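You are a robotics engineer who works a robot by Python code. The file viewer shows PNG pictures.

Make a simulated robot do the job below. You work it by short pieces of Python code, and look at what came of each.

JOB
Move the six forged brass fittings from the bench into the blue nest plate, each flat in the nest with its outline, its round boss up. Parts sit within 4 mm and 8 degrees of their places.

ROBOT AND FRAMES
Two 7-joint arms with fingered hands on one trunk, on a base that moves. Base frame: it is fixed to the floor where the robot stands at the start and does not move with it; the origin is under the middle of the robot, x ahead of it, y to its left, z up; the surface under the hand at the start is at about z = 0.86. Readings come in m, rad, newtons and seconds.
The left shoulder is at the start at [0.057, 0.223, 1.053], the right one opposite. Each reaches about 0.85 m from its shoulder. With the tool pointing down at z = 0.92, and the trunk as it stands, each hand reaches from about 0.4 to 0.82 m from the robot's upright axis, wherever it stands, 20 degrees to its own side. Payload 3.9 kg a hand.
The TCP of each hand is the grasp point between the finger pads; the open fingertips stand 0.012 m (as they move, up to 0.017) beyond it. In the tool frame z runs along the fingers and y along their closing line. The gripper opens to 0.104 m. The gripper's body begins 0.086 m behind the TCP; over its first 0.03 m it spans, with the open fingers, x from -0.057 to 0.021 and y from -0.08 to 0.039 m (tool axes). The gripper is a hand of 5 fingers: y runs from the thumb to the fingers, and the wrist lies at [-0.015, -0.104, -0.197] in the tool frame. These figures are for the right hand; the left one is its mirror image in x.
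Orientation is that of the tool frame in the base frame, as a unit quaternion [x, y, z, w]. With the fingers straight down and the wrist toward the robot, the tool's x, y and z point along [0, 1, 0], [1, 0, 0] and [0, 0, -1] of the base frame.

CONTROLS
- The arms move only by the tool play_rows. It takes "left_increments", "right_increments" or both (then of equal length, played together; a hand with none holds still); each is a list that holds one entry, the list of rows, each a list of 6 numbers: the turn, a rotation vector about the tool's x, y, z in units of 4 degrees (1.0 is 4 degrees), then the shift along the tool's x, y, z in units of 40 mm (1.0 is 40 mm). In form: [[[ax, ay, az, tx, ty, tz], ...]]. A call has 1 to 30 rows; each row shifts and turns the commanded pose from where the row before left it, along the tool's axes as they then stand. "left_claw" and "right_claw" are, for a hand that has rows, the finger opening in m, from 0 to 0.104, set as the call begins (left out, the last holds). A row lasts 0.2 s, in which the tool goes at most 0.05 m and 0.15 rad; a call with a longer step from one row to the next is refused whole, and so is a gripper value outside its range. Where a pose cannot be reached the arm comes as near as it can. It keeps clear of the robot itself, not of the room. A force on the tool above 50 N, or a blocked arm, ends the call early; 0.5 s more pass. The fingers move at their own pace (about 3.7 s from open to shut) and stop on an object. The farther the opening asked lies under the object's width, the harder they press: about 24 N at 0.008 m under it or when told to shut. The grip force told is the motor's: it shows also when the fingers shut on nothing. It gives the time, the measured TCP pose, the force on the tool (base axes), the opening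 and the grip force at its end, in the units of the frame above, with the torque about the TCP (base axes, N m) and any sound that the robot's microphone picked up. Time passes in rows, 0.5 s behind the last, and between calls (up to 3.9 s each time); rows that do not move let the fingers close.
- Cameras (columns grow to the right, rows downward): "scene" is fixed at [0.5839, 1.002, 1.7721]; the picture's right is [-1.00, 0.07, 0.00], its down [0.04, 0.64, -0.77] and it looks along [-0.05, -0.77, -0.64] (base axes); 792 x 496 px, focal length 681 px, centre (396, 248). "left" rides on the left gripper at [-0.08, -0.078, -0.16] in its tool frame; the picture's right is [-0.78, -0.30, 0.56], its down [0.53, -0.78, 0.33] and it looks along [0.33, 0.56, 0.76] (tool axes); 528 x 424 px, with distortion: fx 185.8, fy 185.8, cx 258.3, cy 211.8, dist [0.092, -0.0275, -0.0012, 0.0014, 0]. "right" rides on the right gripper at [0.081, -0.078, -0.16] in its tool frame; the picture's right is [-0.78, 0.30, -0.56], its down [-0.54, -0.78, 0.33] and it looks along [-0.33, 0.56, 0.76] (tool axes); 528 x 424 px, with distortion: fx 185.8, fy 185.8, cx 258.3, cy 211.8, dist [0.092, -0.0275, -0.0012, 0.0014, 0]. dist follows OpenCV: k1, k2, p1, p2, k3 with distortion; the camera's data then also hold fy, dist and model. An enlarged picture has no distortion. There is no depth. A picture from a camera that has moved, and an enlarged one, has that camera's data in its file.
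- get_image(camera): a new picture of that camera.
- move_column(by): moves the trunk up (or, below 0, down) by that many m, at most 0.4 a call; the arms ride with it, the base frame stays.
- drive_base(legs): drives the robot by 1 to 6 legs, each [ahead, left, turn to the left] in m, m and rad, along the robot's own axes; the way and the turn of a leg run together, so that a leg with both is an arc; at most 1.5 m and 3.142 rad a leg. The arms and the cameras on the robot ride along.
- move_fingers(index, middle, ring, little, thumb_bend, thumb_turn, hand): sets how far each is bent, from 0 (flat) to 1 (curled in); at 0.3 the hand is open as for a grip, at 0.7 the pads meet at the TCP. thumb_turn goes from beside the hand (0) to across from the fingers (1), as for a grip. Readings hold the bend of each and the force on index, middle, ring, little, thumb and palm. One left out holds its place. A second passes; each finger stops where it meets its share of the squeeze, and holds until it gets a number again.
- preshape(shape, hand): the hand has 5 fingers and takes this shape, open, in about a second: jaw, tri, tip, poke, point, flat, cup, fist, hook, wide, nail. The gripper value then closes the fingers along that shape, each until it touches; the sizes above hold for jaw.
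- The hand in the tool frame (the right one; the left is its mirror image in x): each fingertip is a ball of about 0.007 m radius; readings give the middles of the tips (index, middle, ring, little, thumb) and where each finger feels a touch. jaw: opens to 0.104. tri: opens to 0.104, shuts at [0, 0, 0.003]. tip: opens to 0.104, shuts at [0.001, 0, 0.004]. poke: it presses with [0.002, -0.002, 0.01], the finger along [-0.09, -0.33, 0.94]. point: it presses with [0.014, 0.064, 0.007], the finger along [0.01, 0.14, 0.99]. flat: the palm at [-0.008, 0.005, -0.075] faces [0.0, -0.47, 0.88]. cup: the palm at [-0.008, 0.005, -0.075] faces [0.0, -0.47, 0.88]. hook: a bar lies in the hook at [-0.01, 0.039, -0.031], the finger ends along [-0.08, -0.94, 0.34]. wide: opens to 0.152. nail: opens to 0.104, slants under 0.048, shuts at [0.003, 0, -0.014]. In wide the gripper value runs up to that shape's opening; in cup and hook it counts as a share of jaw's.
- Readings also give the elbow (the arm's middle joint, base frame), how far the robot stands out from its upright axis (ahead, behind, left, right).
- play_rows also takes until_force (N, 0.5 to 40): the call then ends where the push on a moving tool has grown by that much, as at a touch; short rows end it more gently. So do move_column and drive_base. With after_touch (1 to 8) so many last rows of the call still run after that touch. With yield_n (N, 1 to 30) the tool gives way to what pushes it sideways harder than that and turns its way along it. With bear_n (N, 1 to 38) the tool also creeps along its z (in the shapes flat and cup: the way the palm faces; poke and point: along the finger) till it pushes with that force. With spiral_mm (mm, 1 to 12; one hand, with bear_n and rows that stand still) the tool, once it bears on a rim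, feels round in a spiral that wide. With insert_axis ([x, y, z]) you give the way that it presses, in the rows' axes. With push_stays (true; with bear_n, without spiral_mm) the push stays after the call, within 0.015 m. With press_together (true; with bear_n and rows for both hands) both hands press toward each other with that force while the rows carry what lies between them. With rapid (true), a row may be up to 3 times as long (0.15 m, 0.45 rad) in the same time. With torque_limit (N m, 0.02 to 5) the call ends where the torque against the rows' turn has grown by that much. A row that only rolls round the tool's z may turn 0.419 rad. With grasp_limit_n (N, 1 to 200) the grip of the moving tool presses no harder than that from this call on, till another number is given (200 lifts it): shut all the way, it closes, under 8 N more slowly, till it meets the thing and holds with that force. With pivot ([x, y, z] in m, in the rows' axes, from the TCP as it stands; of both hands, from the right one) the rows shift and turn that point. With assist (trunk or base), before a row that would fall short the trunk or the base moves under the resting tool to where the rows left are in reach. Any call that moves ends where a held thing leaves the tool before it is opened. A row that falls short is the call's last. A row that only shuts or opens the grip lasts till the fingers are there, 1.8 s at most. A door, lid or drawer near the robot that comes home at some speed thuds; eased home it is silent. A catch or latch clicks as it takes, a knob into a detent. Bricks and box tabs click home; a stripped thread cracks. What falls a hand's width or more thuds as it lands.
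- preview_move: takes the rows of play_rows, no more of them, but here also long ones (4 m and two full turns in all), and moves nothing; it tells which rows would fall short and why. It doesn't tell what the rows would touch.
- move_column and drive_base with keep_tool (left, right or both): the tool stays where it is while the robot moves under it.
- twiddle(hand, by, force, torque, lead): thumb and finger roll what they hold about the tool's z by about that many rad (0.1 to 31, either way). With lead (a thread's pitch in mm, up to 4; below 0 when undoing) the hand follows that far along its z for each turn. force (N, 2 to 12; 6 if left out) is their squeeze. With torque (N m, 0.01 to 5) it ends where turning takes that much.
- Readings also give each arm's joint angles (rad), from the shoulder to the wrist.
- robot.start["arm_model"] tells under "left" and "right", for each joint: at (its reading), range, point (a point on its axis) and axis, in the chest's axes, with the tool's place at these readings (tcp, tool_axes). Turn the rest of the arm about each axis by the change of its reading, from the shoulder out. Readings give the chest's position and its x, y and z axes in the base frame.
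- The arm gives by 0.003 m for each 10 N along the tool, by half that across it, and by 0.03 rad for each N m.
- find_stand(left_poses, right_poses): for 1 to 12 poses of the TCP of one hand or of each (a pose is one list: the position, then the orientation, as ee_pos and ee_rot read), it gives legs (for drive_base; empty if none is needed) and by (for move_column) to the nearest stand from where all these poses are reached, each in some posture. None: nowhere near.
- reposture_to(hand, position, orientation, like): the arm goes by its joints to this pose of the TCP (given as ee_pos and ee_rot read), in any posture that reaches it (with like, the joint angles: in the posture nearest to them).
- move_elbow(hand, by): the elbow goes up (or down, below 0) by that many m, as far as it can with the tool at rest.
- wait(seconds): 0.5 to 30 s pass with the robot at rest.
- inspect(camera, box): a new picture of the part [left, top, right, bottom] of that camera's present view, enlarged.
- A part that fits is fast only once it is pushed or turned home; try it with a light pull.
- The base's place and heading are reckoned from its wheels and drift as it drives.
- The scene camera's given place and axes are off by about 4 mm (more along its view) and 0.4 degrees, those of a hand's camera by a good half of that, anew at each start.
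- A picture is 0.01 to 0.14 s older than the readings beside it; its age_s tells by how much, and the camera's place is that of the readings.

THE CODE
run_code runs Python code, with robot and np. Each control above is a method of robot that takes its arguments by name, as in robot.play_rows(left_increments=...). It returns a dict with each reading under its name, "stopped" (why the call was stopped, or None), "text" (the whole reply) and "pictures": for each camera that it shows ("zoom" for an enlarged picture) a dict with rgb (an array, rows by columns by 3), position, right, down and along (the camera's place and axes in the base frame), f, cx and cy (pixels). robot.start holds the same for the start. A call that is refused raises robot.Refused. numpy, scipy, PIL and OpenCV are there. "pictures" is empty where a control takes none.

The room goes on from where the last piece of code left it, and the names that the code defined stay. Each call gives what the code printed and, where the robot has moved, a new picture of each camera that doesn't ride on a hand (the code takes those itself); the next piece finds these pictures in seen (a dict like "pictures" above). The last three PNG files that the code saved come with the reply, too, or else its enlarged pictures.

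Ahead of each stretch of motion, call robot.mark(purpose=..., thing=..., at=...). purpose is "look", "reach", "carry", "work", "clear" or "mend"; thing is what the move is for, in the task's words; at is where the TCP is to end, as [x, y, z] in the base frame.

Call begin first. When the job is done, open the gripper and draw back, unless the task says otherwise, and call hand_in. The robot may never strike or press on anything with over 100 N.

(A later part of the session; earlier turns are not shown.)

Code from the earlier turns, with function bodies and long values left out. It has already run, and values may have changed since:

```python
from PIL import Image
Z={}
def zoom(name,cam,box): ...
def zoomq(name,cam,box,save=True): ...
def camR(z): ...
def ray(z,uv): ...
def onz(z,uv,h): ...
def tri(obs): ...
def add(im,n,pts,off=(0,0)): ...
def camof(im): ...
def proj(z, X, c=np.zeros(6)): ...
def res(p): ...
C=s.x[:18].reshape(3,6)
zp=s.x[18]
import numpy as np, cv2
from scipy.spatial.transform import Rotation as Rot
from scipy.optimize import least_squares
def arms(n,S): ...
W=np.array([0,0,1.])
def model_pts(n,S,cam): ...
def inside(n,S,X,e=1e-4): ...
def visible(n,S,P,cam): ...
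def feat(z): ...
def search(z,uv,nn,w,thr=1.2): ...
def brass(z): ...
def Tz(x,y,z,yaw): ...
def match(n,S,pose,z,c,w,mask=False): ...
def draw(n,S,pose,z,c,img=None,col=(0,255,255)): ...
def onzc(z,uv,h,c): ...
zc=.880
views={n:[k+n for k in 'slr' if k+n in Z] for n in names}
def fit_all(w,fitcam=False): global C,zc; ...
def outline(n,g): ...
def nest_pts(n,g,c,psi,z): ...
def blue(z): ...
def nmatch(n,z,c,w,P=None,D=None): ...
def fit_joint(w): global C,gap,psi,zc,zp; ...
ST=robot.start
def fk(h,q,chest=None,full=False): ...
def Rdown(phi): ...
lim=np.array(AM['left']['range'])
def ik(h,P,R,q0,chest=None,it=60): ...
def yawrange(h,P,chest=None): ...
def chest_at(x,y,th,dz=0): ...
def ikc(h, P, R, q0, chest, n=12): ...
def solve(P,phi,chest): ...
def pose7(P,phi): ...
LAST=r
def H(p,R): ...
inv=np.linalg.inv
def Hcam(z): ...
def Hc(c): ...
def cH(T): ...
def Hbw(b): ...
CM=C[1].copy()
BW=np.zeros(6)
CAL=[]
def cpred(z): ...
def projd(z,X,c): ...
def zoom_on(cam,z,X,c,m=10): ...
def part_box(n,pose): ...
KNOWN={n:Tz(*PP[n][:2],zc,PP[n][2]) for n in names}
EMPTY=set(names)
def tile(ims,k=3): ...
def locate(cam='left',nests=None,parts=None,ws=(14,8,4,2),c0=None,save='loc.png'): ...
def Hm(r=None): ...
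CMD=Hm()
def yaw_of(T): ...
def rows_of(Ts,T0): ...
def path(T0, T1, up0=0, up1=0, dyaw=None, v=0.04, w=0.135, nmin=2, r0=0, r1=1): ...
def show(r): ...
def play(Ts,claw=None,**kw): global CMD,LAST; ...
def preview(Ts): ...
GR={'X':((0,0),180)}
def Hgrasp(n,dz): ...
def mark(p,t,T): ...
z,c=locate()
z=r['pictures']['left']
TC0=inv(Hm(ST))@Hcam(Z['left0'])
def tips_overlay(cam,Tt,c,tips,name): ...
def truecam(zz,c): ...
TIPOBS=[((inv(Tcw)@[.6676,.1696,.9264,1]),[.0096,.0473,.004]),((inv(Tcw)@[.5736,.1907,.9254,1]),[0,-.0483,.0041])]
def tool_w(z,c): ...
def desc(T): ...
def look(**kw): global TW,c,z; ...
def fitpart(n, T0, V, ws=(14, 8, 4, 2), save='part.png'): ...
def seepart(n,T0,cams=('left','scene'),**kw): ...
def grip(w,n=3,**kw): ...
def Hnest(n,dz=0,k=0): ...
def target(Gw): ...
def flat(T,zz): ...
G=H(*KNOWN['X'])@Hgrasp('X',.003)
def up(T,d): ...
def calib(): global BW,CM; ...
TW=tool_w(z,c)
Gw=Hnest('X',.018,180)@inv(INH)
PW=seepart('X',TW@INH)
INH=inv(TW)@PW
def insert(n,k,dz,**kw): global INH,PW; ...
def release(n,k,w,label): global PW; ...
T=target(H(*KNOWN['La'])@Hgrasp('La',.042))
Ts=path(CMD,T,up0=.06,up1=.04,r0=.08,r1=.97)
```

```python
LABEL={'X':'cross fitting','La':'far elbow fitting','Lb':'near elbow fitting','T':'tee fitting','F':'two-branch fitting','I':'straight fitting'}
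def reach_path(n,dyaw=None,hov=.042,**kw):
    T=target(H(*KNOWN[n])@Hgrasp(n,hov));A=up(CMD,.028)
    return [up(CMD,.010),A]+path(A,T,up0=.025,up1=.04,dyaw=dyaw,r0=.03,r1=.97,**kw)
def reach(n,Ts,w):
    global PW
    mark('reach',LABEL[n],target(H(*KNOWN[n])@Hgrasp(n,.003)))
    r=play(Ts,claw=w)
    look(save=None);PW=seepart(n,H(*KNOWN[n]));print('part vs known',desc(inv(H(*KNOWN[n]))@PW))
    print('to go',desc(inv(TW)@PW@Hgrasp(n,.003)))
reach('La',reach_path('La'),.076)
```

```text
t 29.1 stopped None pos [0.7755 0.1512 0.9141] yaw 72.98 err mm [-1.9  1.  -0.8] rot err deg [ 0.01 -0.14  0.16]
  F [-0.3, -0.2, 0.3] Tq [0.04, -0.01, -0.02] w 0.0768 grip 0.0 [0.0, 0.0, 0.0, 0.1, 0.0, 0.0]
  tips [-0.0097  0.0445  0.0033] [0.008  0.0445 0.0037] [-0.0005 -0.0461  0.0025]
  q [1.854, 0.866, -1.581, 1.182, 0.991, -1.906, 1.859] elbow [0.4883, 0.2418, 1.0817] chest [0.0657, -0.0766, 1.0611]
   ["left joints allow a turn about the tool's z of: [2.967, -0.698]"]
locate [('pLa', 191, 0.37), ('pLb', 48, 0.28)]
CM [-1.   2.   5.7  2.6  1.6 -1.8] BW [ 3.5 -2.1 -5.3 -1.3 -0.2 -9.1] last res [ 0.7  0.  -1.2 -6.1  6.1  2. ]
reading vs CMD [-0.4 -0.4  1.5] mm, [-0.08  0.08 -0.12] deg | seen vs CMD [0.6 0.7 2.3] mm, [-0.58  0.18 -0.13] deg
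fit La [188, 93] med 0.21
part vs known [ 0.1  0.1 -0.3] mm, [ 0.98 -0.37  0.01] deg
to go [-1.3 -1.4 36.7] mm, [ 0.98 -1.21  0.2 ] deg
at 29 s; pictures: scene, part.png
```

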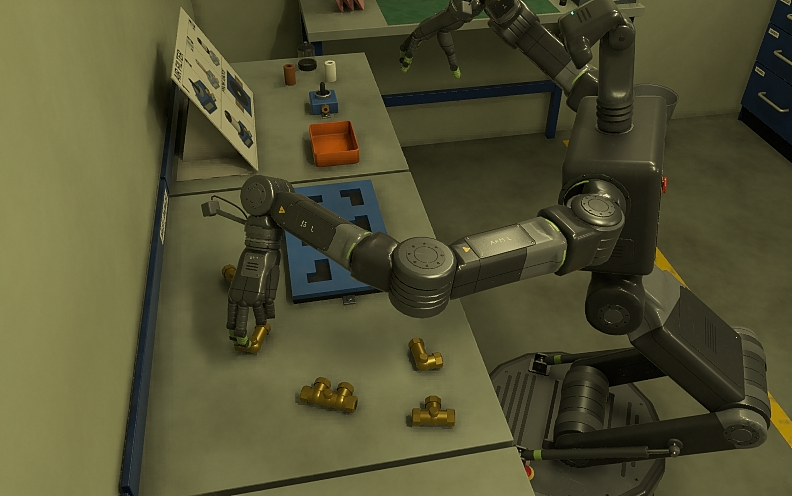

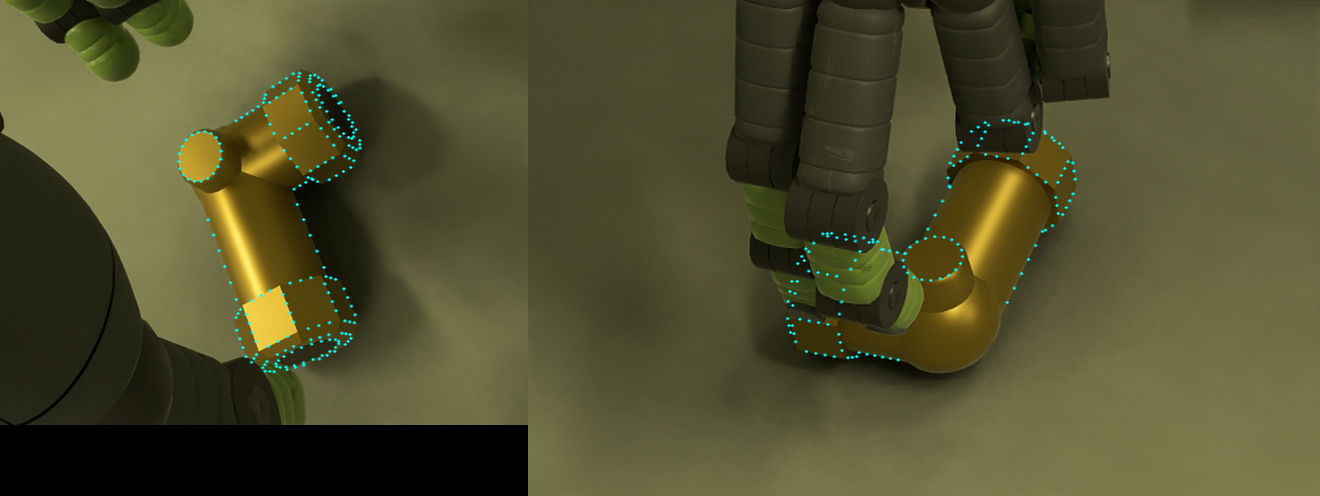

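```python
CAL.pop()
for n in ('La','Lb','F','T','I'):
    T=fitpart(n,H(*KNOWN[n]),[(Z[v],C[camof(v)]) for v in views[n]],ws=(4,2,2),save=None);print(n,desc(inv(H(*KNOWN[n]))@T));KNOWN[n]=(T[:3,3],T[:3,:3])
look(save=None)
def level(T): return H(T[:3,3],Rdown(yaw_of(T)))
def descend(n,dz=.003):
    global G
    G=level(H(*KNOWN[n])@Hgrasp(n,dz))
    play(path(CMD,CMD@inv(TW)@G,up1=.01,v=.015,r1=.6))
    look(save=None);print('left to go',desc(inv(TW)@G))
def close(n,w,rows=6):
    global PW,INH
    T=CMD@H((inv(TW)@G)[:3,3],np.eye(3))
    play([T]*rows,claw=w)
    P0=H(*KNOWN[n])
    inhand(n,inv(G)@P0);KNOWN.pop(n)
def inhand(n,I0,save='part.png'):
    # part in the tool frame from the hand camera alone
    global INH
    zf=robot.get_image(camera='left')['pictures']['left'];Tt=Hcam(zf)@inv(TC0);T0=Tt@I0
    zz=zoom_on('left',zf,part_box(n,(T0[:3,3],T0[:3,:3])),CM,12)
    T=fitpart(n,T0,[(zz,CM)],ws=(20,14,8,4,2),save=save);INH=inv(Tt)@T
    print('shift',desc(inv(I0)@INH),'| tool in part',desc(inv(INH)@inv(Hgrasp(n,0))))
descend('La')
if np.linalg.norm((inv(TW)@G)[:3,3])<.003: close('La',.046)
```

```text
fit La [140, 178, 163] med 0.19
La [ 0.   0.1 -0.3] mm, [ 0.84 -0.56 -0.14] deg
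fit Lb [141, 155] med 0.16
Lb [ 0.1 -0.2 -0.3] mm, [-1.04 -0.55  0.05] deg
fit F [277, 334, 251] med 0.19
F [0. 0. 0.] mm, [ 0.02 -0.03  0.  ] deg
fit T [245, 267] med 0.2
T [-0.  0. -0.] mm, [0.04 0.04 0.01] deg
fit I [177, 174, 159] med 0.15
I [ 0.  0. -0.] mm, [ 0.09 -0.06 -0.01] deg
locate [('pLa', 184, 0.22), ('pLb', 48, 0.15)]
CM [-1.   1.8  5.8  3.5  1.1 -2.7] BW [ 3.5 -2.1 -5.4 -0.6  0.4 -9.5] last res [ 0.8  0.2 -1.4 -0.6  1.   0.6]
reading vs CMD [-0.4 -0.4  1.5] mm, [-0.08  0.08 -0.12] deg | seen vs CMD [0.6 0.8 2.2] mm, [-0.15  0.09 -0.15] deg
t 30.5 stopped None pos [0.7764 0.1492 0.8759] yaw 72.86 err mm [-1.8  0.7 -2.2] rot err deg [0.33 0.12 0.45]
  F [-0.1, 0.4, -0.7] Tq [0.05, -0.02, -0.01] w 0.0768 grip 0.0 [0.0, 0.1, 0.0, 0.0, 0.0, 0.0]
  tips [-0.0097  0.0445  0.0033] [0.008  0.0445 0.0037] [-0.0005 -0.0461  0.0025]
  q [1.778, 0.867, -1.578, 1.19, 0.979, -1.855, 1.901] elbow [0.4886, 0.2392, 1.0626] chest [0.0659, -0.0768, 1.0611]
   ["left joints allow a turn about the tool's z of: [2.793, -0.698]"]
locate [('pLa', 190, 0.21)]
CM [-0.9  1.8  5.8  2.8  1.7 -3. ] BW [ 3.6 -2.2 -5.3 -0.6 -0.2 -9.9] last res [-0.3 -0.2 -1.5 -1.4  4.9 -2.6]
reading vs CMD [-0.4  0.4  0.7] mm, [-0.26  0.24 -0.53] deg | seen vs CMD [0.1 1.  2.3] mm, [-0.42  0.52 -0.47] deg
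left to go [ 0.4 -0.1 -0.4] mm, [ 0.27 -0.46  0.35] deg
t 32.9 stopped None pos [0.7764 0.149  0.8762] yaw 72.86 err mm [-1.3  0.5 -2.3] rot err deg [0.2  0.02 0.45]
  F [0.0, 0.6, 0.4] Tq [0.04, -0.02, 0.0] w 0.0523 grip 19.2 [10.0, 10.0, 0.0, 0.1, 20.5, 0.0]
  tips [-0.0091  0.035   0.0043] [0.0089 0.0357 0.0035] [ 0.0006 -0.0362  0.0031]
  q [1.78, 0.867, -1.578, 1.19, 0.979, -1.855, 1.901] elbow [0.488, 0.2393, 1.0666] chest [0.0658, -0.0768, 1.0611]
   ['left_touch: [[-0.009, 0.0315, 0.0039], [0.0086, 0.0316, 0.0051], -, -, [-0.0001, -0.0322, 0.0033]]', "left joints allow a turn about the tool's z of: [2.967, -0.698]"]
fit La [159] med 0.2
shift [-0.1 -0.1 -0. ] mm, [ 0.54 -0.57 -0.71] deg | tool in part [0.2 0.2 3.3] mm, [-1.39  1.12  0.71] deg
at 33 s; pictures: scene, part.png
```

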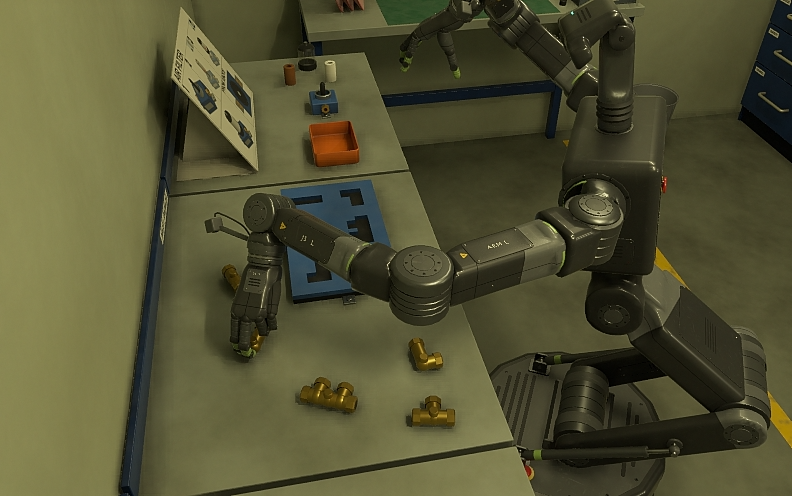

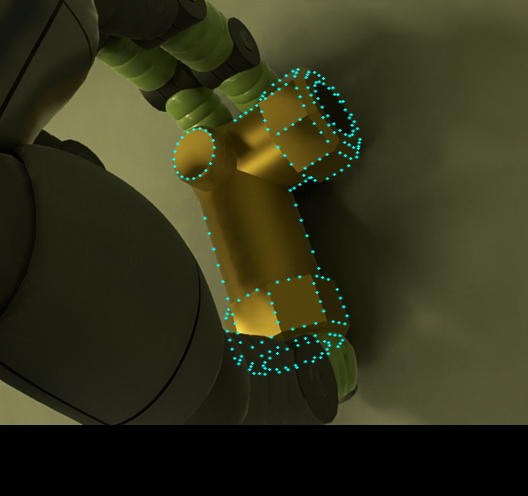

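```python
def carry_path(n,k,dyaw=None,hov=.019,up0=.035,up1=.03,v=.025,w=.10,r0=.0,r1=.97):
    T=target(Hnest(n,hov,k)@inv(INH));A=up(CMD,.012)
    return [up(CMD,.002),up(CMD,.006),A]+path(A,T,up0=up0,up1=up1,dyaw=dyaw,v=v,w=w,r0=r0,r1=r1)
def clearance(n,Ts):
    # least height of the held part / tips over whatever lies under them
    Pc=np.array([[.7535,-.299],[.544,-.324],[.5005,.0345],[.7095,.0595]],np.float32)
    o=outline(n,.008) if n else np.zeros((0,2));P=np.c_[o,np.full(len(o),-.013),np.ones(len(o))]@INH.T if n else np.zeros((0,4))
    tp=np.array(LAST['left_fingertips'])[[0,1,4]]
    P=np.vstack([P]+[np.c_[tp+[dx,dy,.007],np.ones(3)] for dx,dy in((.01,0),(-.01,0),(0,.012),(0,-.012))]);out=[]
    for T in Ts:
        X=P@T.T@inv(Hbw(BW)).T;m=1
        for x in X:
            g=zp if cv2.pointPolygonTest(Pc,(float(x[0]),float(x[1])),False)>=0 else .8656
            for k2,(p,R) in KNOWN.items():
                l=R.T@(x[:3]-p)
                if cv2.pointPolygonTest(outline(k2,.004).astype(np.float32),(float(l[0]),float(l[1])),False)>=0:g=max(g,p[2]+.0184)
            m=min(m,x[2]-g)
        out.append(int(m*1000))
    print('clearance mm',out)
Ts=carry_path('La',0);preview(Ts);clearance('La',Ts)
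```

```text
14 every row is in reach
left fingertips at the last pose, as now bent (base frame): [[0.665, 0.023, 0.902], [0.648, 0.021, 0.903], [0.638, -0.021, 0.971], [0.627, -0.023, 0.977], [0.665, -0.048, 0.902]]
clearance mm [2, 6, 12, 22, 37, 44, 48, 30, 31, 32, 32, 29, 18, 8]
at 33 s; pictures: scene
```

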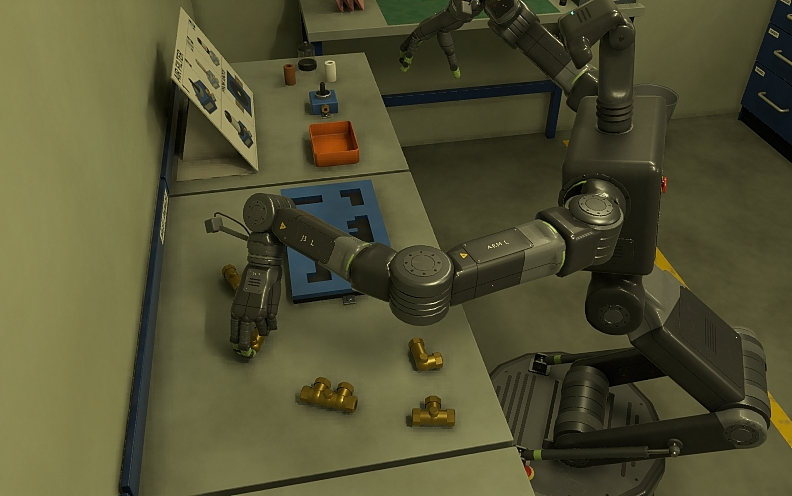

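```python
def carry(n,k,Ts):
    global PW,INH
    mark('carry',LABEL[n],target(Hnest(n,.0045,k)@inv(INH)))
    r=play(Ts)
    if r['stopped']: return
    look();PW=seepart(n,TW@INH,ws=(20,14,8,4,2));print('slip',desc(inv(INH)@inv(TW)@PW));INH=inv(TW)@PW
    print('part in nest frame',desc(inv(Hnest(n,0,k))@PW))
carry('La',0,Ts)
```

```text
t 36.8 stopped None pos [ 0.6601 -0.0125  0.9047] yaw 97.1 err mm [-1.6  0.8 -2.3] rot err deg [ 0.26 -0.16  0.04]
  F [0.4, 0.6, -3.6] Tq [-0.04, -0.01, 0.01] w 0.0525 grip 19.6 [9.3, 8.8, 0.0, 0.1, 18.6, 0.0]
  tips [-0.0091  0.035   0.0043] [0.0087 0.0347 0.0041] [-0.0001 -0.0368  0.0037]
  q [2.149, 0.475, -2.155, 1.283, 1.798, -1.958, 2.717] elbow [0.5001, 0.1249, 1.1645] chest [0.0678, -0.0772, 1.0603]
   ['left_touch: [[-0.0087, 0.0312, 0.0043], [0.0073, 0.0312, 0.0044], -, -, [-0.0001, -0.032, 0.0031]]', "left joints allow a turn about the tool's z of: [5.236, -0.524]"]
locate [('nT', 32, 0.56), ('nLa', 7, 0.26), ('pI', 107, 0.26), ('pLb', 42, 0.14), ('pF', 360, 0.25), ('pT', 258, 0.31), ('pX', 76, 0.27)]
CM [-1.   1.7  5.9  3.   1.8 -2.8] BW [ 3.7 -2.2 -5.3 -0.6 -0.2 -9.6] last res [0.6 0.2 0.1 0.5 0.7 0.8]
reading vs CMD [-0.3  1.   3.4] mm, [-0.38 -0.17 -0.09] deg | seen vs CMD [0.  1.4 2.9] mm, [-0.39 -0.15 -0.15] deg
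fit La [98, 46] med 0.23
slip [ 0.2  0.  -0.5] mm, [ 1.84 -0.34 -0.09] deg
part in nest frame [-1.3 -0.3 15.7] mm, [1.99 0.06 0.03] deg
at 37 s; pictures: scene, loc.png, part.png
```

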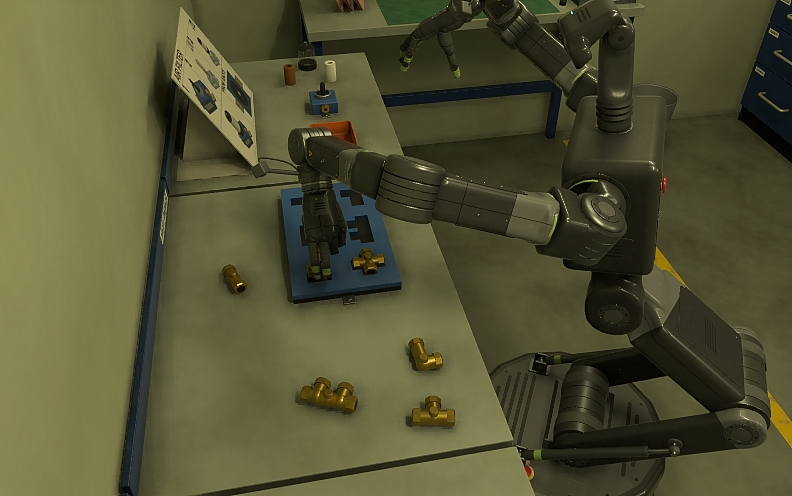

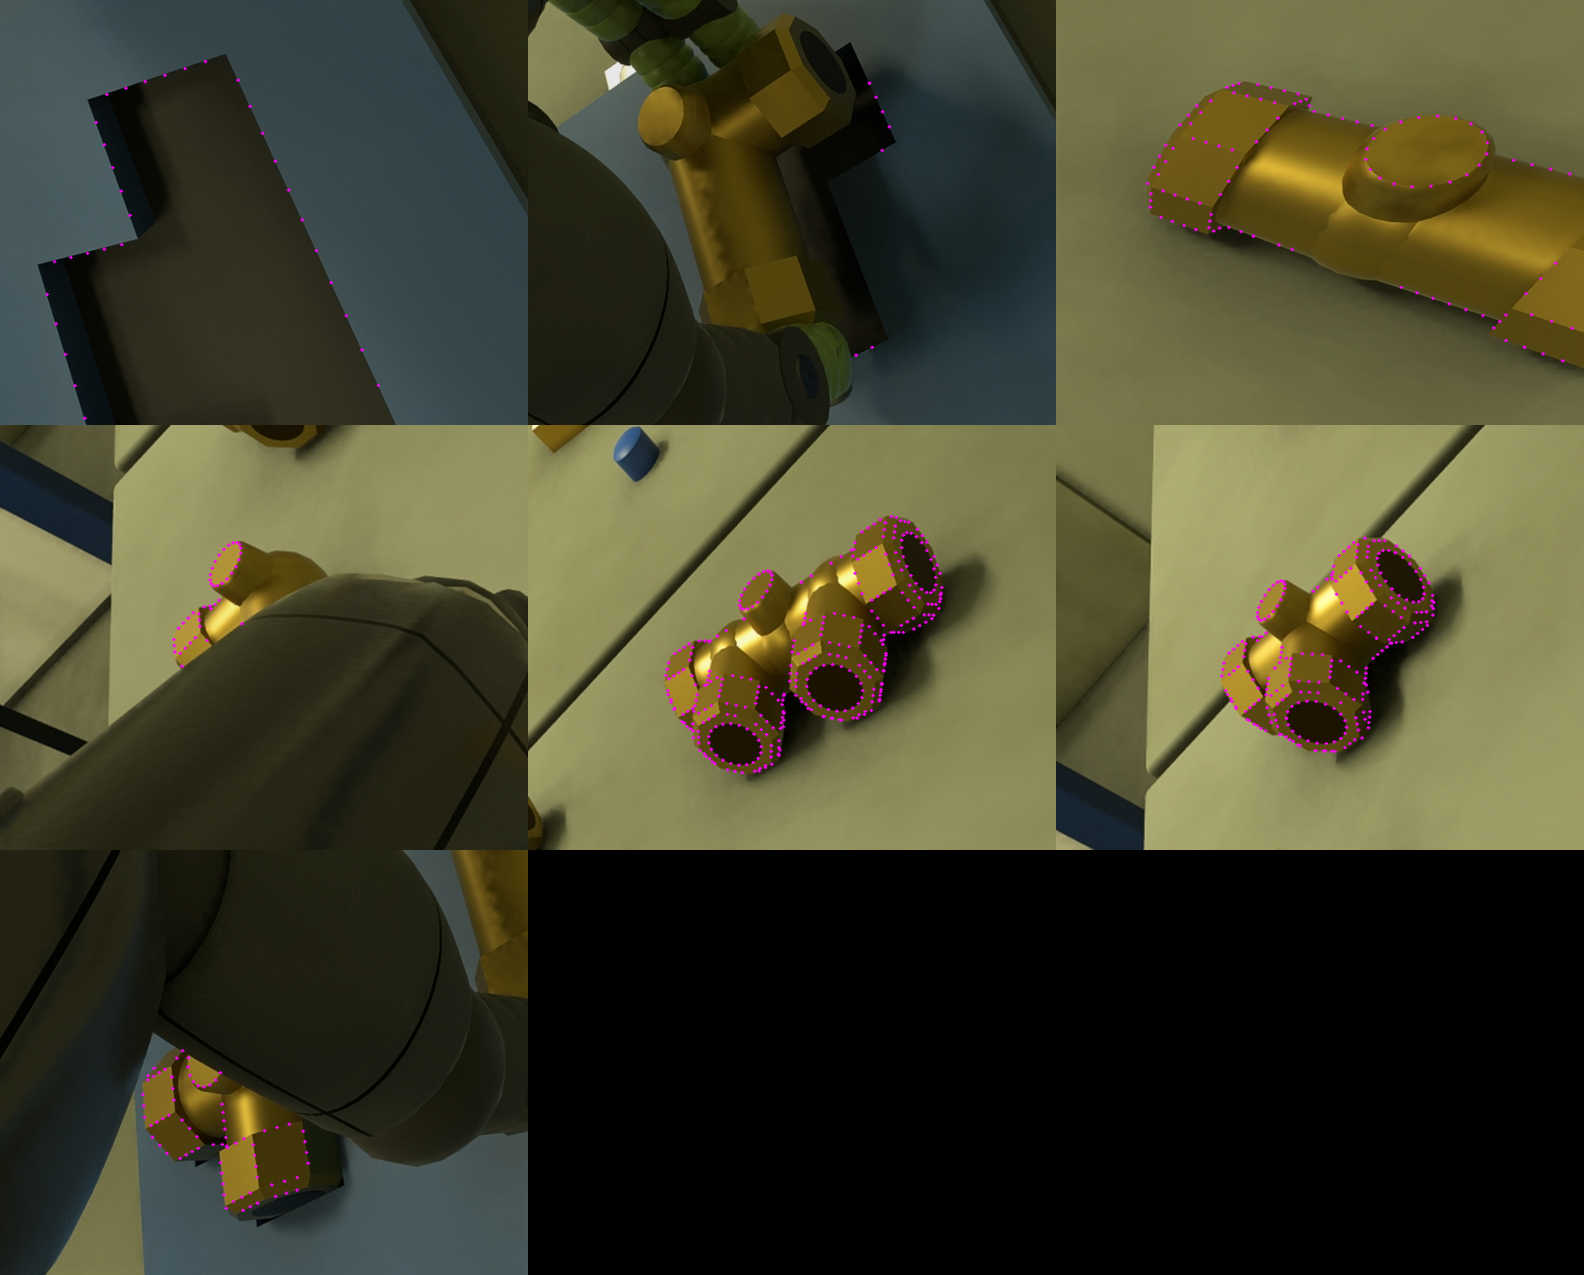

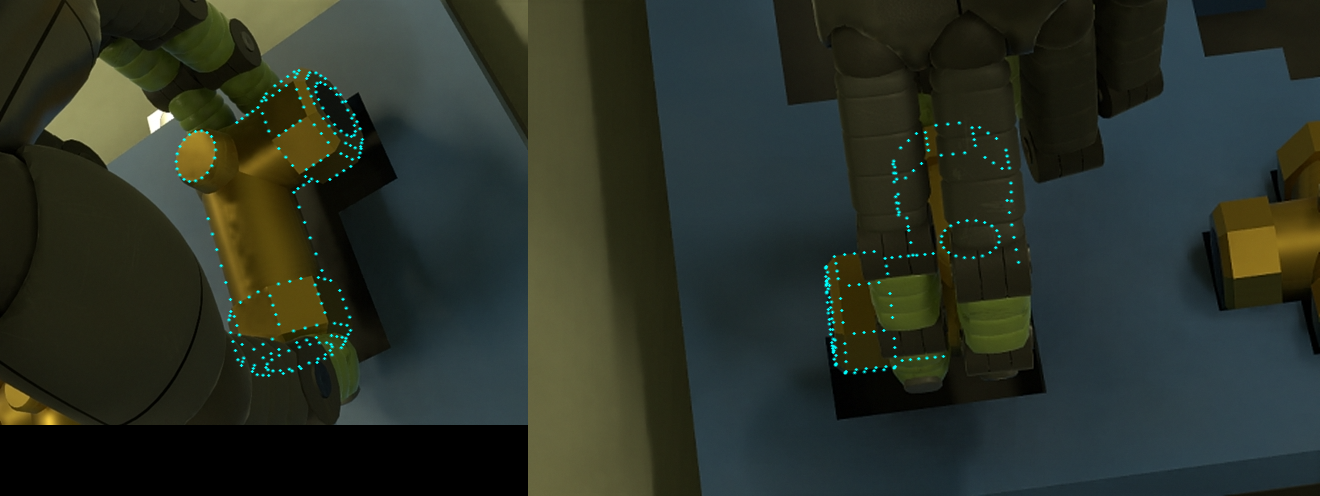

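```python
def insert(n,k,dz,keep=.5,**kw):
    global PW,INH
    E=inv(Hnest(n,0,k))@PW;rv=Rot.from_matrix(E[:3,:3]).as_rotvec()*[keep,keep,0]
    Gw=Hnest(n,dz,k)@H([0,0,0],Rot.from_rotvec(rv).as_matrix())@inv(INH);T=CMD@inv(TW)@Gw
    r=play(path(CMD,T,up1=.006,v=.004,r1=.5),until_force=5,**kw)
    look(save=None);PW=seepart(n,TW@INH);print('slip',desc(inv(INH)@inv(TW)@PW));INH=inv(TW)@PW
    E=inv(Hnest(n,0,k))@PW;print('part in nest frame',desc(E))
    return np.abs(E[:2,3]).max()<.0014 and E[2,3]<.0068 and np.linalg.norm(Rot.from_matrix(E[:3,:3]).as_rotvec())<.05
ok=insert('La',0,.0045);print(ok)
if ok: release('La',0,.074,LABEL['La'])
```

```text
t 38.3 stopped None pos [ 0.6615 -0.0141  0.8945] yaw 97.2 err mm [-0.6  0.5 -1.3] rot err deg [-0.02  0.09  0.21]
  F [0.1, -0.1, -2.0] Tq [-0.04, 0.02, 0.02] w 0.0525 grip 19.1 [9.3, 8.7, 0.0, 0.1, 19.3, 0.0]
  tips [-0.0091  0.035   0.0043] [0.0087 0.0347 0.0041] [-0.0001 -0.0368  0.0037]
  q [2.122, 0.471, -2.152, 1.26, 1.798, -1.95, 2.704] elbow [0.4991, 0.1258, 1.1572] chest [0.0677, -0.0772, 1.0604]
   ['left_touch: [[-0.0082, 0.0315, 0.0045], [0.0076, 0.0314, 0.0049], -, -, [-0.0001, -0.0324, 0.0038]]', "left joints allow a turn about the tool's z of: [5.236, -0.524]"]
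locate [('nT', 29, 0.29), ('pI', 102, 0.27), ('pLb', 59, 0.3), ('pF', 353, 0.19), ('pT', 256, 0.21), ('pX', 68, 0.26)]
CM [-1.   1.7  6.   3.2  1.9 -2.3] BW [ 3.9 -2.2 -5.3 -0.7 -0.3 -9.1] last res [ 0.9 -0.4 -0.5 -0.3  0.4  1.7]
reading vs CMD [-2.1  0.5  2.1] mm, [-0.01  0.11 -0.18] deg | seen vs CMD [-1.1  0.8  2.1] mm, [-0.07  0.06 -0.25] deg
fit La [93, 49] med 0.25
slip [-0.2 -0.3 -0. ] mm, [-0.33  0.23  0.08] deg
part in nest frame [0.5 0.6 5.2] mm, [ 0.45 -0.05  0.17] deg
True
t 39.9 stopped None pos [ 0.6614 -0.0144  0.8943] yaw 97.2 err mm [-0.7  0.2 -1.5] rot err deg [ 0.1  -0.02  0.21]
  F [0.9, 0.7, -0.2] Tq [0.02, -0.01, -0.01] w 0.0761 grip 0.1 [0.0, 0.0, 0.1, 0.0, 0.2, 0.1]
  tips [-0.009   0.0441  0.0041] [0.008  0.044  0.0047] [ 0.     -0.0465  0.0034]
  q [2.121, 0.469, -2.152, 1.257, 1.798, -1.95, 2.702] elbow [0.5012, 0.1226, 1.1593] chest [0.0674, -0.0773, 1.0604]
   ["left joints allow a turn about the tool's z of: [5.236, -0.524]"]
locate [('nT', 30, 0.33), ('pI', 95, 0.24), ('pLb', 60, 0.31), ('pF', 355, 0.21), ('pT', 259, 0.2), ('pX', 68, 0.27)]
CM [-1.1  1.6  6.   3.4  2.  -1.9] BW [ 4.  -2.2 -5.3 -0.8 -0.3 -8.8] last res [ 0.7 -0.4 -0.5 -0.3  0.3  1.6]
reading vs CMD [-2.   0.3  2.2] mm, [-0.05  0.11 -0.16] deg | seen vs CMD [-1.1  0.5  2.3] mm, [-0.1   0.07 -0.23] deg
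fit La [95, 55] med 0.22
part in nest frame [ 0.6  0.8 -0.2] mm, [ 0.85 -0.54 -1.06] deg
at 40 s; pictures: scene, part.png
```

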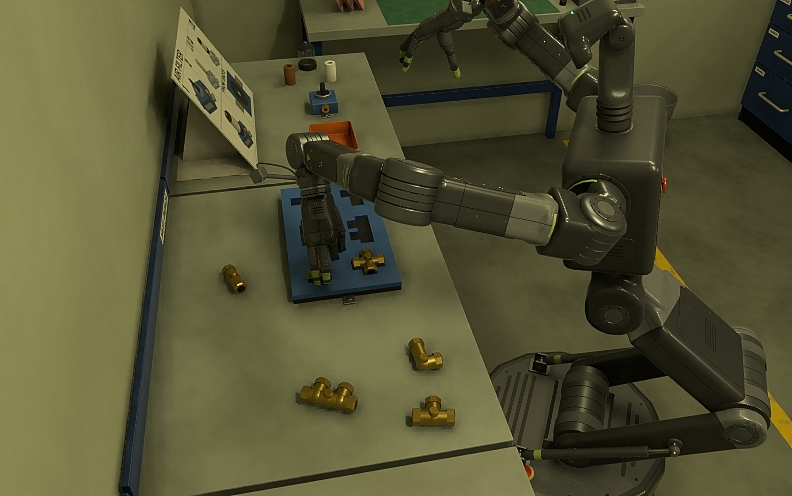

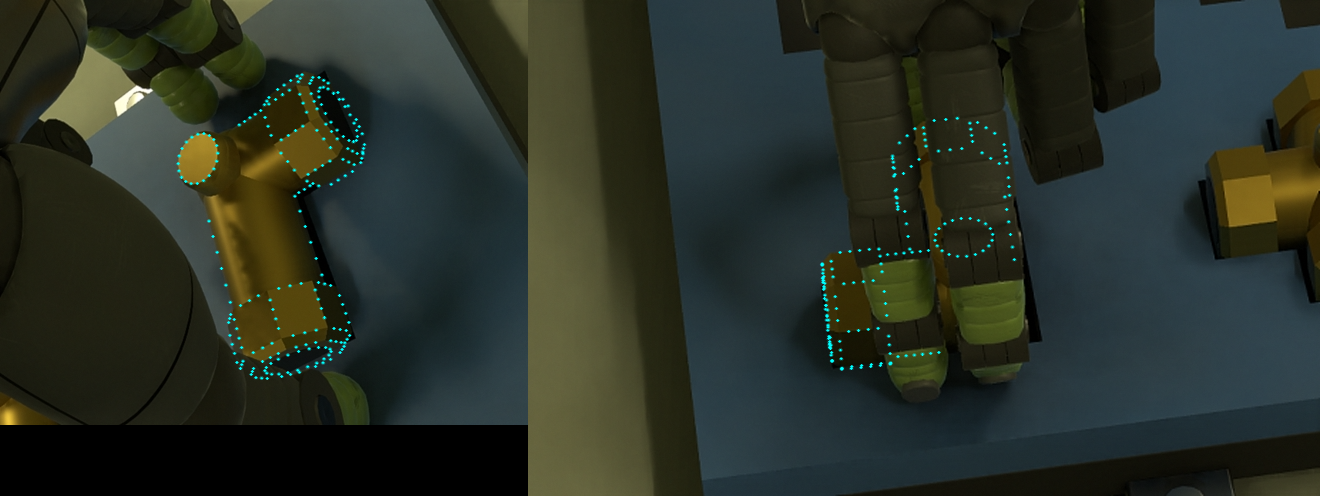

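```python
GR['Lb']=((.018,-.0055),180)
Ts=reach_path('Lb');print(yaw_of(Ts[-1]));preview(Ts);clearance(None,Ts)
# also preview the whole pick and carry
I0=inv(Hgrasp('Lb',.003));Tg=target(H(*KNOWN['Lb'])@Hgrasp('Lb',.003))
T2=path(Tg,target(Hnest('Lb',.005)@inv(I0)),up0=.05,up1=.03,dyaw=-184,v=.08,w=.25)
preview(Ts+[Tg]+T2)
```

```text
100.59143069037749
12 left hand would fall short: row 10, 11 (row 10: joint 3, 6 at its end (1 is at the shoulder); short by 0.027 m and 0.0 rad; another posture of the arm reaches the last pose; with assist the robot looks for a place from which the rows are in reach)
left fingertips at the last pose, as now bent (base frame): [[0.483, 0.26, 0.91], [0.467, 0.257, 0.91], [0.46, 0.205, 0.972], [0.449, 0.201, 0.978], [0.491, 0.17, 0.912]]
clearance mm [-8, 9, 22, 29, 53, 55, 78, 78, 45, 41, 27, 12]
28 left hand would fall short: row 10, 11, 12, 13, 14, 15 (row 10: joint 3, 6 at its end (1 is at the shoulder); short by 0.027 m and 0.0 rad; another posture of the arm reaches the last pose; with assist the robot looks for a place from which the rows are in reach)
left fingertips at the last pose, as now bent (base frame): [[0.585, -0.301, 0.887], [0.601, -0.299, 0.887], [0.613, -0.248, 0.949], [0.624, -0.244, 0.955], [0.583, -0.211, 0.889]]
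at 40 s; pictures: scene
```

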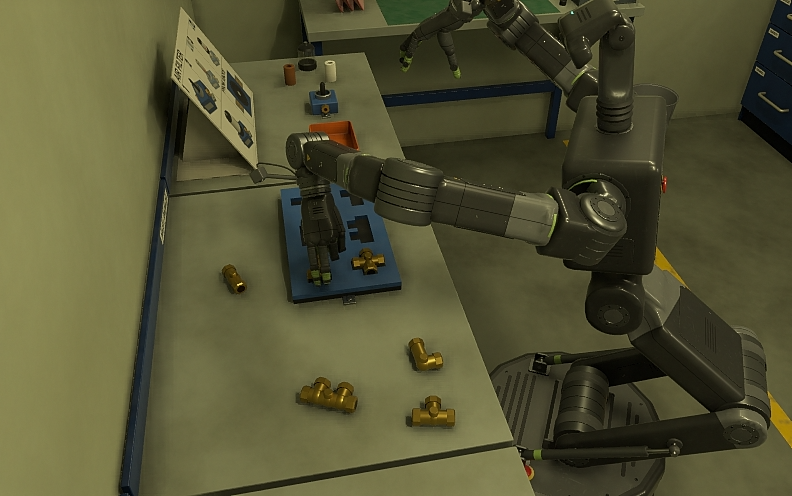

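```python
ch=(np.array(LAST['chest position']),np.array(LAST['chest axes']).T)
def sols(T,N=40):
    rng=np.random.default_rng(0);out=[]
    for i in range(N):
        q,e=ik('left',T[:3,3],T[:3,:3],rng.uniform(lim[:,0],lim[:,1]),ch,80)
        if e<5e-4: out.append(np.r_[q,fk('left',q,ch,True)[2][3]])
    out=np.array(out);return out[np.argsort(out[:,0])] if len(out) else out
print(np.round(sols(Tg),2))
q=np.array(LAST['left_joint angles'])
for T in Ts:
    q,e=ikc('left',T[:3,3],T[:3,:3],q,ch,2);print(np.round(q,2),round(e*1000,1),np.round(fk('left',q,ch,True)[2][3],2))
GR['T']=((0,.0105),-90)
Tt_=reach_path('T');print(yaw_of(Tt_[-1]));preview(Tt_)
preview(reach_path('Lb',v=.02))
```

```text
[[-0.24  1.82  0.36  2.28  1.61 -2.01  2.93  0.36  0.38  1.13]
 [-0.24  1.82  0.36  2.28  1.61 -2.01  2.93  0.36  0.38  1.13]
 [-0.24  1.82  0.36  2.28 -1.54  2.01 -0.21  0.36  0.38  1.13]
 [-0.24  1.82  0.36  2.28  1.61 -2.    2.93  0.36  0.38  1.13]
 [-0.24  1.83  0.36  2.28 -1.53  2.   -0.21  0.36  0.38  1.13]
 [-0.24  1.83  0.36  2.28  1.61 -2.    2.93  0.36  0.38  1.13]
 [-0.18  1.87  0.28  2.28  1.62 -1.95  2.93  0.36  0.38  1.14]
 [-0.18  1.87  0.28  2.28 -1.52  1.95 -0.21  0.36  0.38  1.14]
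 [-0.17  1.88  0.26  2.28  1.63 -1.94  2.93  0.36  0.38  1.15]
 [-0.08  2.15  0.03  2.28  1.73 -1.66  2.89  0.36  0.34  1.22]
 [ 0.91 -0.2   0.61  2.28  1.54  2.01 -2.73  0.38 -0.03  0.83]
 [ 0.92 -0.21  0.62  2.28  1.53  1.99 -2.73  0.38 -0.03  0.83]
 [ 0.99 -0.3   0.7   2.28 -1.65 -1.88  0.42  0.38 -0.06  0.85]
 [ 1.07 -0.38  0.78  2.28  1.45  1.76 -2.71  0.38 -0.09  0.87]
 [ 1.08 -0.39  0.8   2.28 -1.7  -1.75  0.44  0.38 -0.09  0.88]
 [ 1.08 -0.39  0.8   2.28  1.44  1.74 -2.71  0.38 -0.09  0.88]
 [ 1.09 -0.4   0.81  2.28  1.44  1.73 -2.7   0.38 -0.09  0.88]
 [ 2.52 -0.4   2.33  2.28  0.29  0.56 -1.74  0.35 -0.08  1.26]
 [ 2.52 -0.4   2.33  2.28  0.28  0.55 -1.74  0.35 -0.08  1.26]
 [ 2.52 -0.4   2.33  2.28 -2.86 -0.55  1.41  0.35 -0.08  1.26]
 [ 2.63 -0.29  2.45  2.28 -0.05  0.54 -1.42  0.35 -0.05  1.29]
 [ 2.71 -0.19  2.54  2.28  2.83 -0.56  1.97  0.35 -0.01  1.31]
 [ 2.73 -0.16  2.56  2.28  2.76 -0.57  2.04  0.35 -0.    1.32]]
[ 2.19  0.43 -2.28  1.25  1.89 -1.89  2.67] 0.0 [0.49 0.11 1.18]
[ 2.24  0.41 -2.31  1.24  1.93 -1.9   2.64] 0.2 [0.49 0.11 1.19]
[ 2.28  0.42 -2.33  1.26  1.95 -1.91  2.63] 0.2 [0.48 0.11 1.2 ]
[ 2.35  0.49 -2.35  1.4   1.95 -1.9   2.68] 0.0 [0.48 0.14 1.21]
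[ 2.42  0.6  -2.36  1.56  1.94 -1.9   2.74] 0.0 [0.46 0.18 1.22]
[ 2.49  0.71 -2.38  1.71  1.92 -1.91  2.79] 0.0 [0.45 0.22 1.22]
[ 2.56  0.82 -2.39  1.84  1.89 -1.94  2.84] 0.1 [0.44 0.26 1.22]
[ 2.62  0.95 -2.4   1.96  1.86 -2.    2.87] 0.1 [0.42 0.29 1.2 ]
[ 2.77  1.04 -2.52  2.07  1.84 -2.    2.87] 0.0 [0.39 0.32 1.2 ]
[ 2.81  1.11 -2.57  2.15  1.81 -2.01  2.92] 21.6 [0.39 0.34 1.18]
[ 2.78  1.17 -2.57  2.21  1.77 -2.01  2.97] 38.0 [0.38 0.35 1.17]
[ 2.75  1.21 -2.57  2.22  1.73 -2.01  2.98] 33.7 [0.38 0.36 1.15]
84.10576770971129
15 left hand would fall short: row 10, 11, 12, 13, 14 (row 10: joint 3, 6 at its end (1 is at the shoulder); short by 0.023 m and 0.017 rad; another posture of the arm reaches the last pose; with assist the robot looks for a place from which the rows are in reach)
left fingertips at the last pose, as now bent (base frame): [[0.493, 0.378, 0.911], [0.476, 0.38, 0.911], [0.454, 0.332, 0.972], [0.442, 0.331, 0.978], [0.475, 0.289, 0.912]]
20 left hand would fall short: row 16, 17, 18 (row 16: joint 3, 6 at its end (1 is at the shoulder); short by 0.013 m and 0.0 rad; another posture of the arm reaches the last pose; with assist the robot looks for a place from which the rows are in reach)
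left fingertips at the last pose, as now bent (base frame): [[0.483, 0.26, 0.91], [0.467, 0.257, 0.91], [0.46, 0.205, 0.972], [0.449, 0.201, 0.978], [0.491, 0.17, 0.912]]
at 40 s; pictures: scene
```

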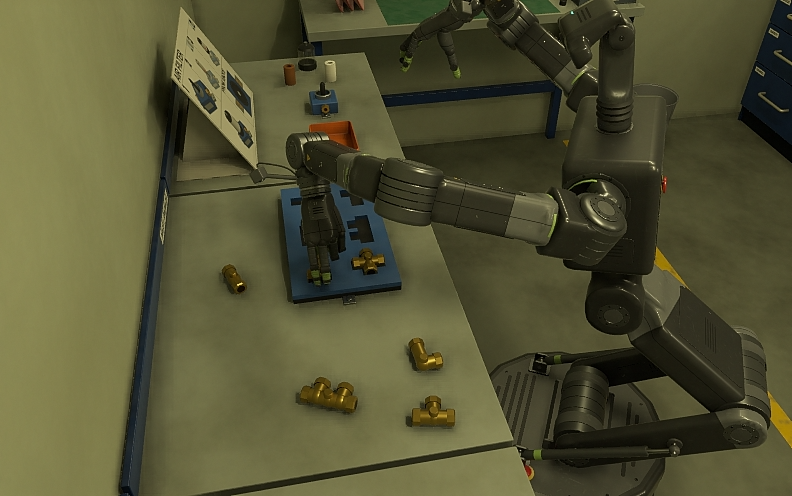

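```python
GR['I']=((-.001,.0005),180)
GR['F']=((0,.0105),90)
def pk(n,dz=.003): return target(level(H(*KNOWN[n])@Hgrasp(n,dz)))
def pl(n,k,dz=.005): return target(Hnest(n,dz,k)@Hgrasp(n,.003))
def hop(A,B,dyaw=None,**kw): return path(A,B,up0=.05,up1=.04,dyaw=dyaw,v=.16,w=.7,**kw)
for n,k in (('I',180),('F',0),('T',0),('Lb',0)): print(n,yaw_of(pk(n)),yaw_of(pl(n,k)))
def pv_(Ts): print(len(Ts),robot.preview_move(left_increments=[rows_of(Ts,CMD)])['text'].split('\n')[0])
A=hop(CMD,pk('I'))+hop(pk('I'),pl('I',180));pv_(A)
for r0 in (0,.4,.6,.75):
    B=A+hop(A[-1],pk('Lb'),r0=r0,r1=.98);print(r0,len(B));pv_(B+hop(pk('Lb'),pl('Lb',0),-184))
for r0 in (0,.4,.6):
    B=A+hop(A[-1],pk('T'),r0=r0,r1=.98);print('T',r0,len(B));pv_(B+hop(pk('T'),pl('T',0)))
B=A+hop(A[-1],pk('F'));print('F',len(B));pv_(B+hop(pk('F'),pl('F',0)))
```

```text
I -62.16776418486104 6.411854627879821
F -109.53544544273893 6.411854627879824
T 84.10578090305937 6.411854627879842
Lb 100.59149734386946 -83.58815333505146
10 every row is in reach
0 16
23 left hand would fall short: row 16, 17 (row 16: joint 3, 6 at its end (1 is at the shoulder); short by 0.043 m and 0.122 rad; another posture of the arm reaches the last pose; with assist the robot looks for a place from which the rows are in reach)
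0.4 16
23 left hand would fall short: row 16, 17 (row 16: joint 3, 6 at its end (1 is at the shoulder); short by 0.045 m and 0.209 rad; another posture of the arm reaches the last pose; with assist the robot looks for a place from which the rows are in reach)
0.6 17
24 left hand would fall short: row 16, 17, 18 (row 16: joint 3, 6 at its end (1 is at the shoulder); short by 0.016 m and 0.122 rad; another posture of the arm reaches the last pose; with assist the robot looks for a place from which the rows are in reach)
0.75 17
24 left hand would fall short: row 16, 17, 18 (row 16: joint 3, 6 at its end (1 is at the shoulder); short by 0.026 m and 0.332 rad; another posture of the arm reaches the last pose; with assist the robot looks for a place from which the rows are in reach)
T 0 16
21 left hand would fall short: row 15, 16, 17, 18 (row 15: joint 3, 6 at its end (1 is at the shoulder); short by 0.106 m and 0.227 rad; another posture of the arm reaches the last pose; with assist the robot looks for a place from which the rows are in reach)
T 0.4 16
21 left hand would fall short: row 15, 16, 17, 18 (row 15: joint 1, 3, 6 at its end (1 is at the shoulder); short by 0.105 m and 0.367 rad; another posture of the arm reaches the last pose; with assist the robot looks for a place from which the rows are in reach)
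T 0.6 17
22 every row is in reach
F 16
21 every row is in reach
at 40 s; pictures: scene
```

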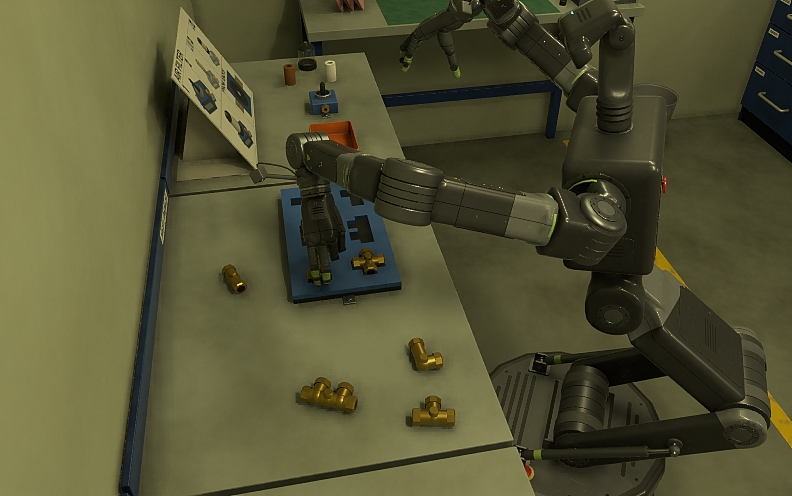

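```python
Xk=np.array([[.028,.03,-.024],[.042,.02,-.03],[.01,.044,.004]])@TW[:3,:3].T+TW[:3,3]
zk1=zoom_on('left',z,Xk,c,20);zk2=zoom_on('scene',ST['pictures']['scene'],Xk,C[0],20)
def ball(im,zz,cc,x,rad):
    d=x-zz['position'];d/=np.linalg.norm(d);a=np.cross(d,W);a/=np.linalg.norm(a);b=np.cross(d,a);t=np.arange(36)*np.pi/18
    for u in proj(zz,np.vstack([x,x+rad*(np.outer(np.cos(t),a)+np.outer(np.sin(t),b))]),cc): cv2.circle(im,(int(u[0]),int(u[1])),1,(255,0,255),-1)
ims=[]
for zz,cc in ((zk1,c),(zk2,C[0])):
    im=np.ascontiguousarray((255*(zz['rgb']/255.)**.6).astype(np.uint8))
    for x in Xk: ball(im,zz,cc,x,.007)
    ims.append(np.pad(im,((0,496-im.shape[0]),(0,0),(0,0))))
Image.fromarray(np.hstack(ims)).save('kn.png')
LEAN={}
def Hgrasp(n,dz):
    (x,y),a=GR[n];return H([x,y,dz-.004],Rdown(a)@Rot.from_euler('xy',LEAN.get(n,(0,0)),degrees=True).as_matrix())@H([0,0,-.004],np.eye(3))
def Hflat(n): p,R=KNOWN[n];return H(*Tz(p[0],p[1],zc,np.arctan2(R[1,0],R[0,0])))
def pk(n,dz=.003): return target(Hflat(n)@Hgrasp(n,dz))
for ln in [(0,-5),(0,-8),(0,-11),(0,-14),(0,8)]:
    LEAN['Lb']=ln;print(ln,(pk('Lb')@[.015,-.104,-.197,1])[:3]);pv_(reach_path('Lb')+[pk('Lb')]+hop(pk('Lb'),pl('Lb',0),-184))
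LEAN['Lb']=(0,0)
for g,dy in [(((.003,-.003),135),-184),(((.020,-.001),0),176)]:
    GR['Lb']=g;print(g,yaw_of(pk('Lb')));pv_(hop(CMD,pk('Lb'),yaw_of(pk('Lb'))-97)+hop(pk('Lb'),pl('Lb',0),dy))
```

```text
(0, -5) [0.4702 0.106  1.071 ]
20 left hand would fall short: row 10, 11, 12, 13, 14, 15 (row 10: joint 3, 6 at its end (1 is at the shoulder); short by 0.025 m and 0.017 rad; another posture of the arm reaches the last pose; with assist the robot looks for a place from which the rows are in reach)
(0, -8) [0.46   0.1041 1.0691]
20 left hand would fall short: row 10, 11, 12, 13, 14, 15 (row 10: joint 3, 6, 7 at its end (1 is at the shoulder); short by 0.024 m and 0.017 rad; another posture of the arm reaches the last pose; with assist the robot looks for a place from which the rows are in reach)
(0, -11) [0.45   0.1022 1.0666]
20 left hand would fall short: row 10, 11, 12, 13, 14, 15, 16 (row 10: joint 3, 6, 7 at its end (1 is at the shoulder); short by 0.023 m and 0.017 rad; another posture of the arm reaches the last pose; with assist the robot looks for a place from which the rows are in reach)
(0, -14) [0.44   0.1003 1.0635]
20 left hand would fall short: row 9, 10, 11, 12, 13, 14, 15, 16, 17 (row 9: joint 3, 7 at its end (1 is at the shoulder); short by 0.009 m and 0.017 rad; another posture of the arm reaches the last pose; with assist the robot looks for a place from which the rows are in reach)
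(0, 8) [0.515  0.1144 1.0733]
20 left hand would fall short: row 10, 11, 12, 13, 14 (row 10: joint 3, 6 at its end (1 is at the shoulder); short by 0.033 m and 0.017 rad; another posture of the arm reaches the last pose; with assist the robot looks for a place from which the rows are in reach)
((0.003, -0.003), 135) 55.59149136314086
11 left hand would fall short: row 3, 4, 5, 6, 7 (row 3: joint 3, 6 at its end (1 is at the shoulder); short by 0.016 m and 0.035 rad; another posture of the arm reaches the last pose; with assist the robot looks for a place from which the rows are in reach)
((0.02, -0.001), 0) -79.40850265613055
12 every row is in reach
at 40 s; pictures: scene, kn.png
```

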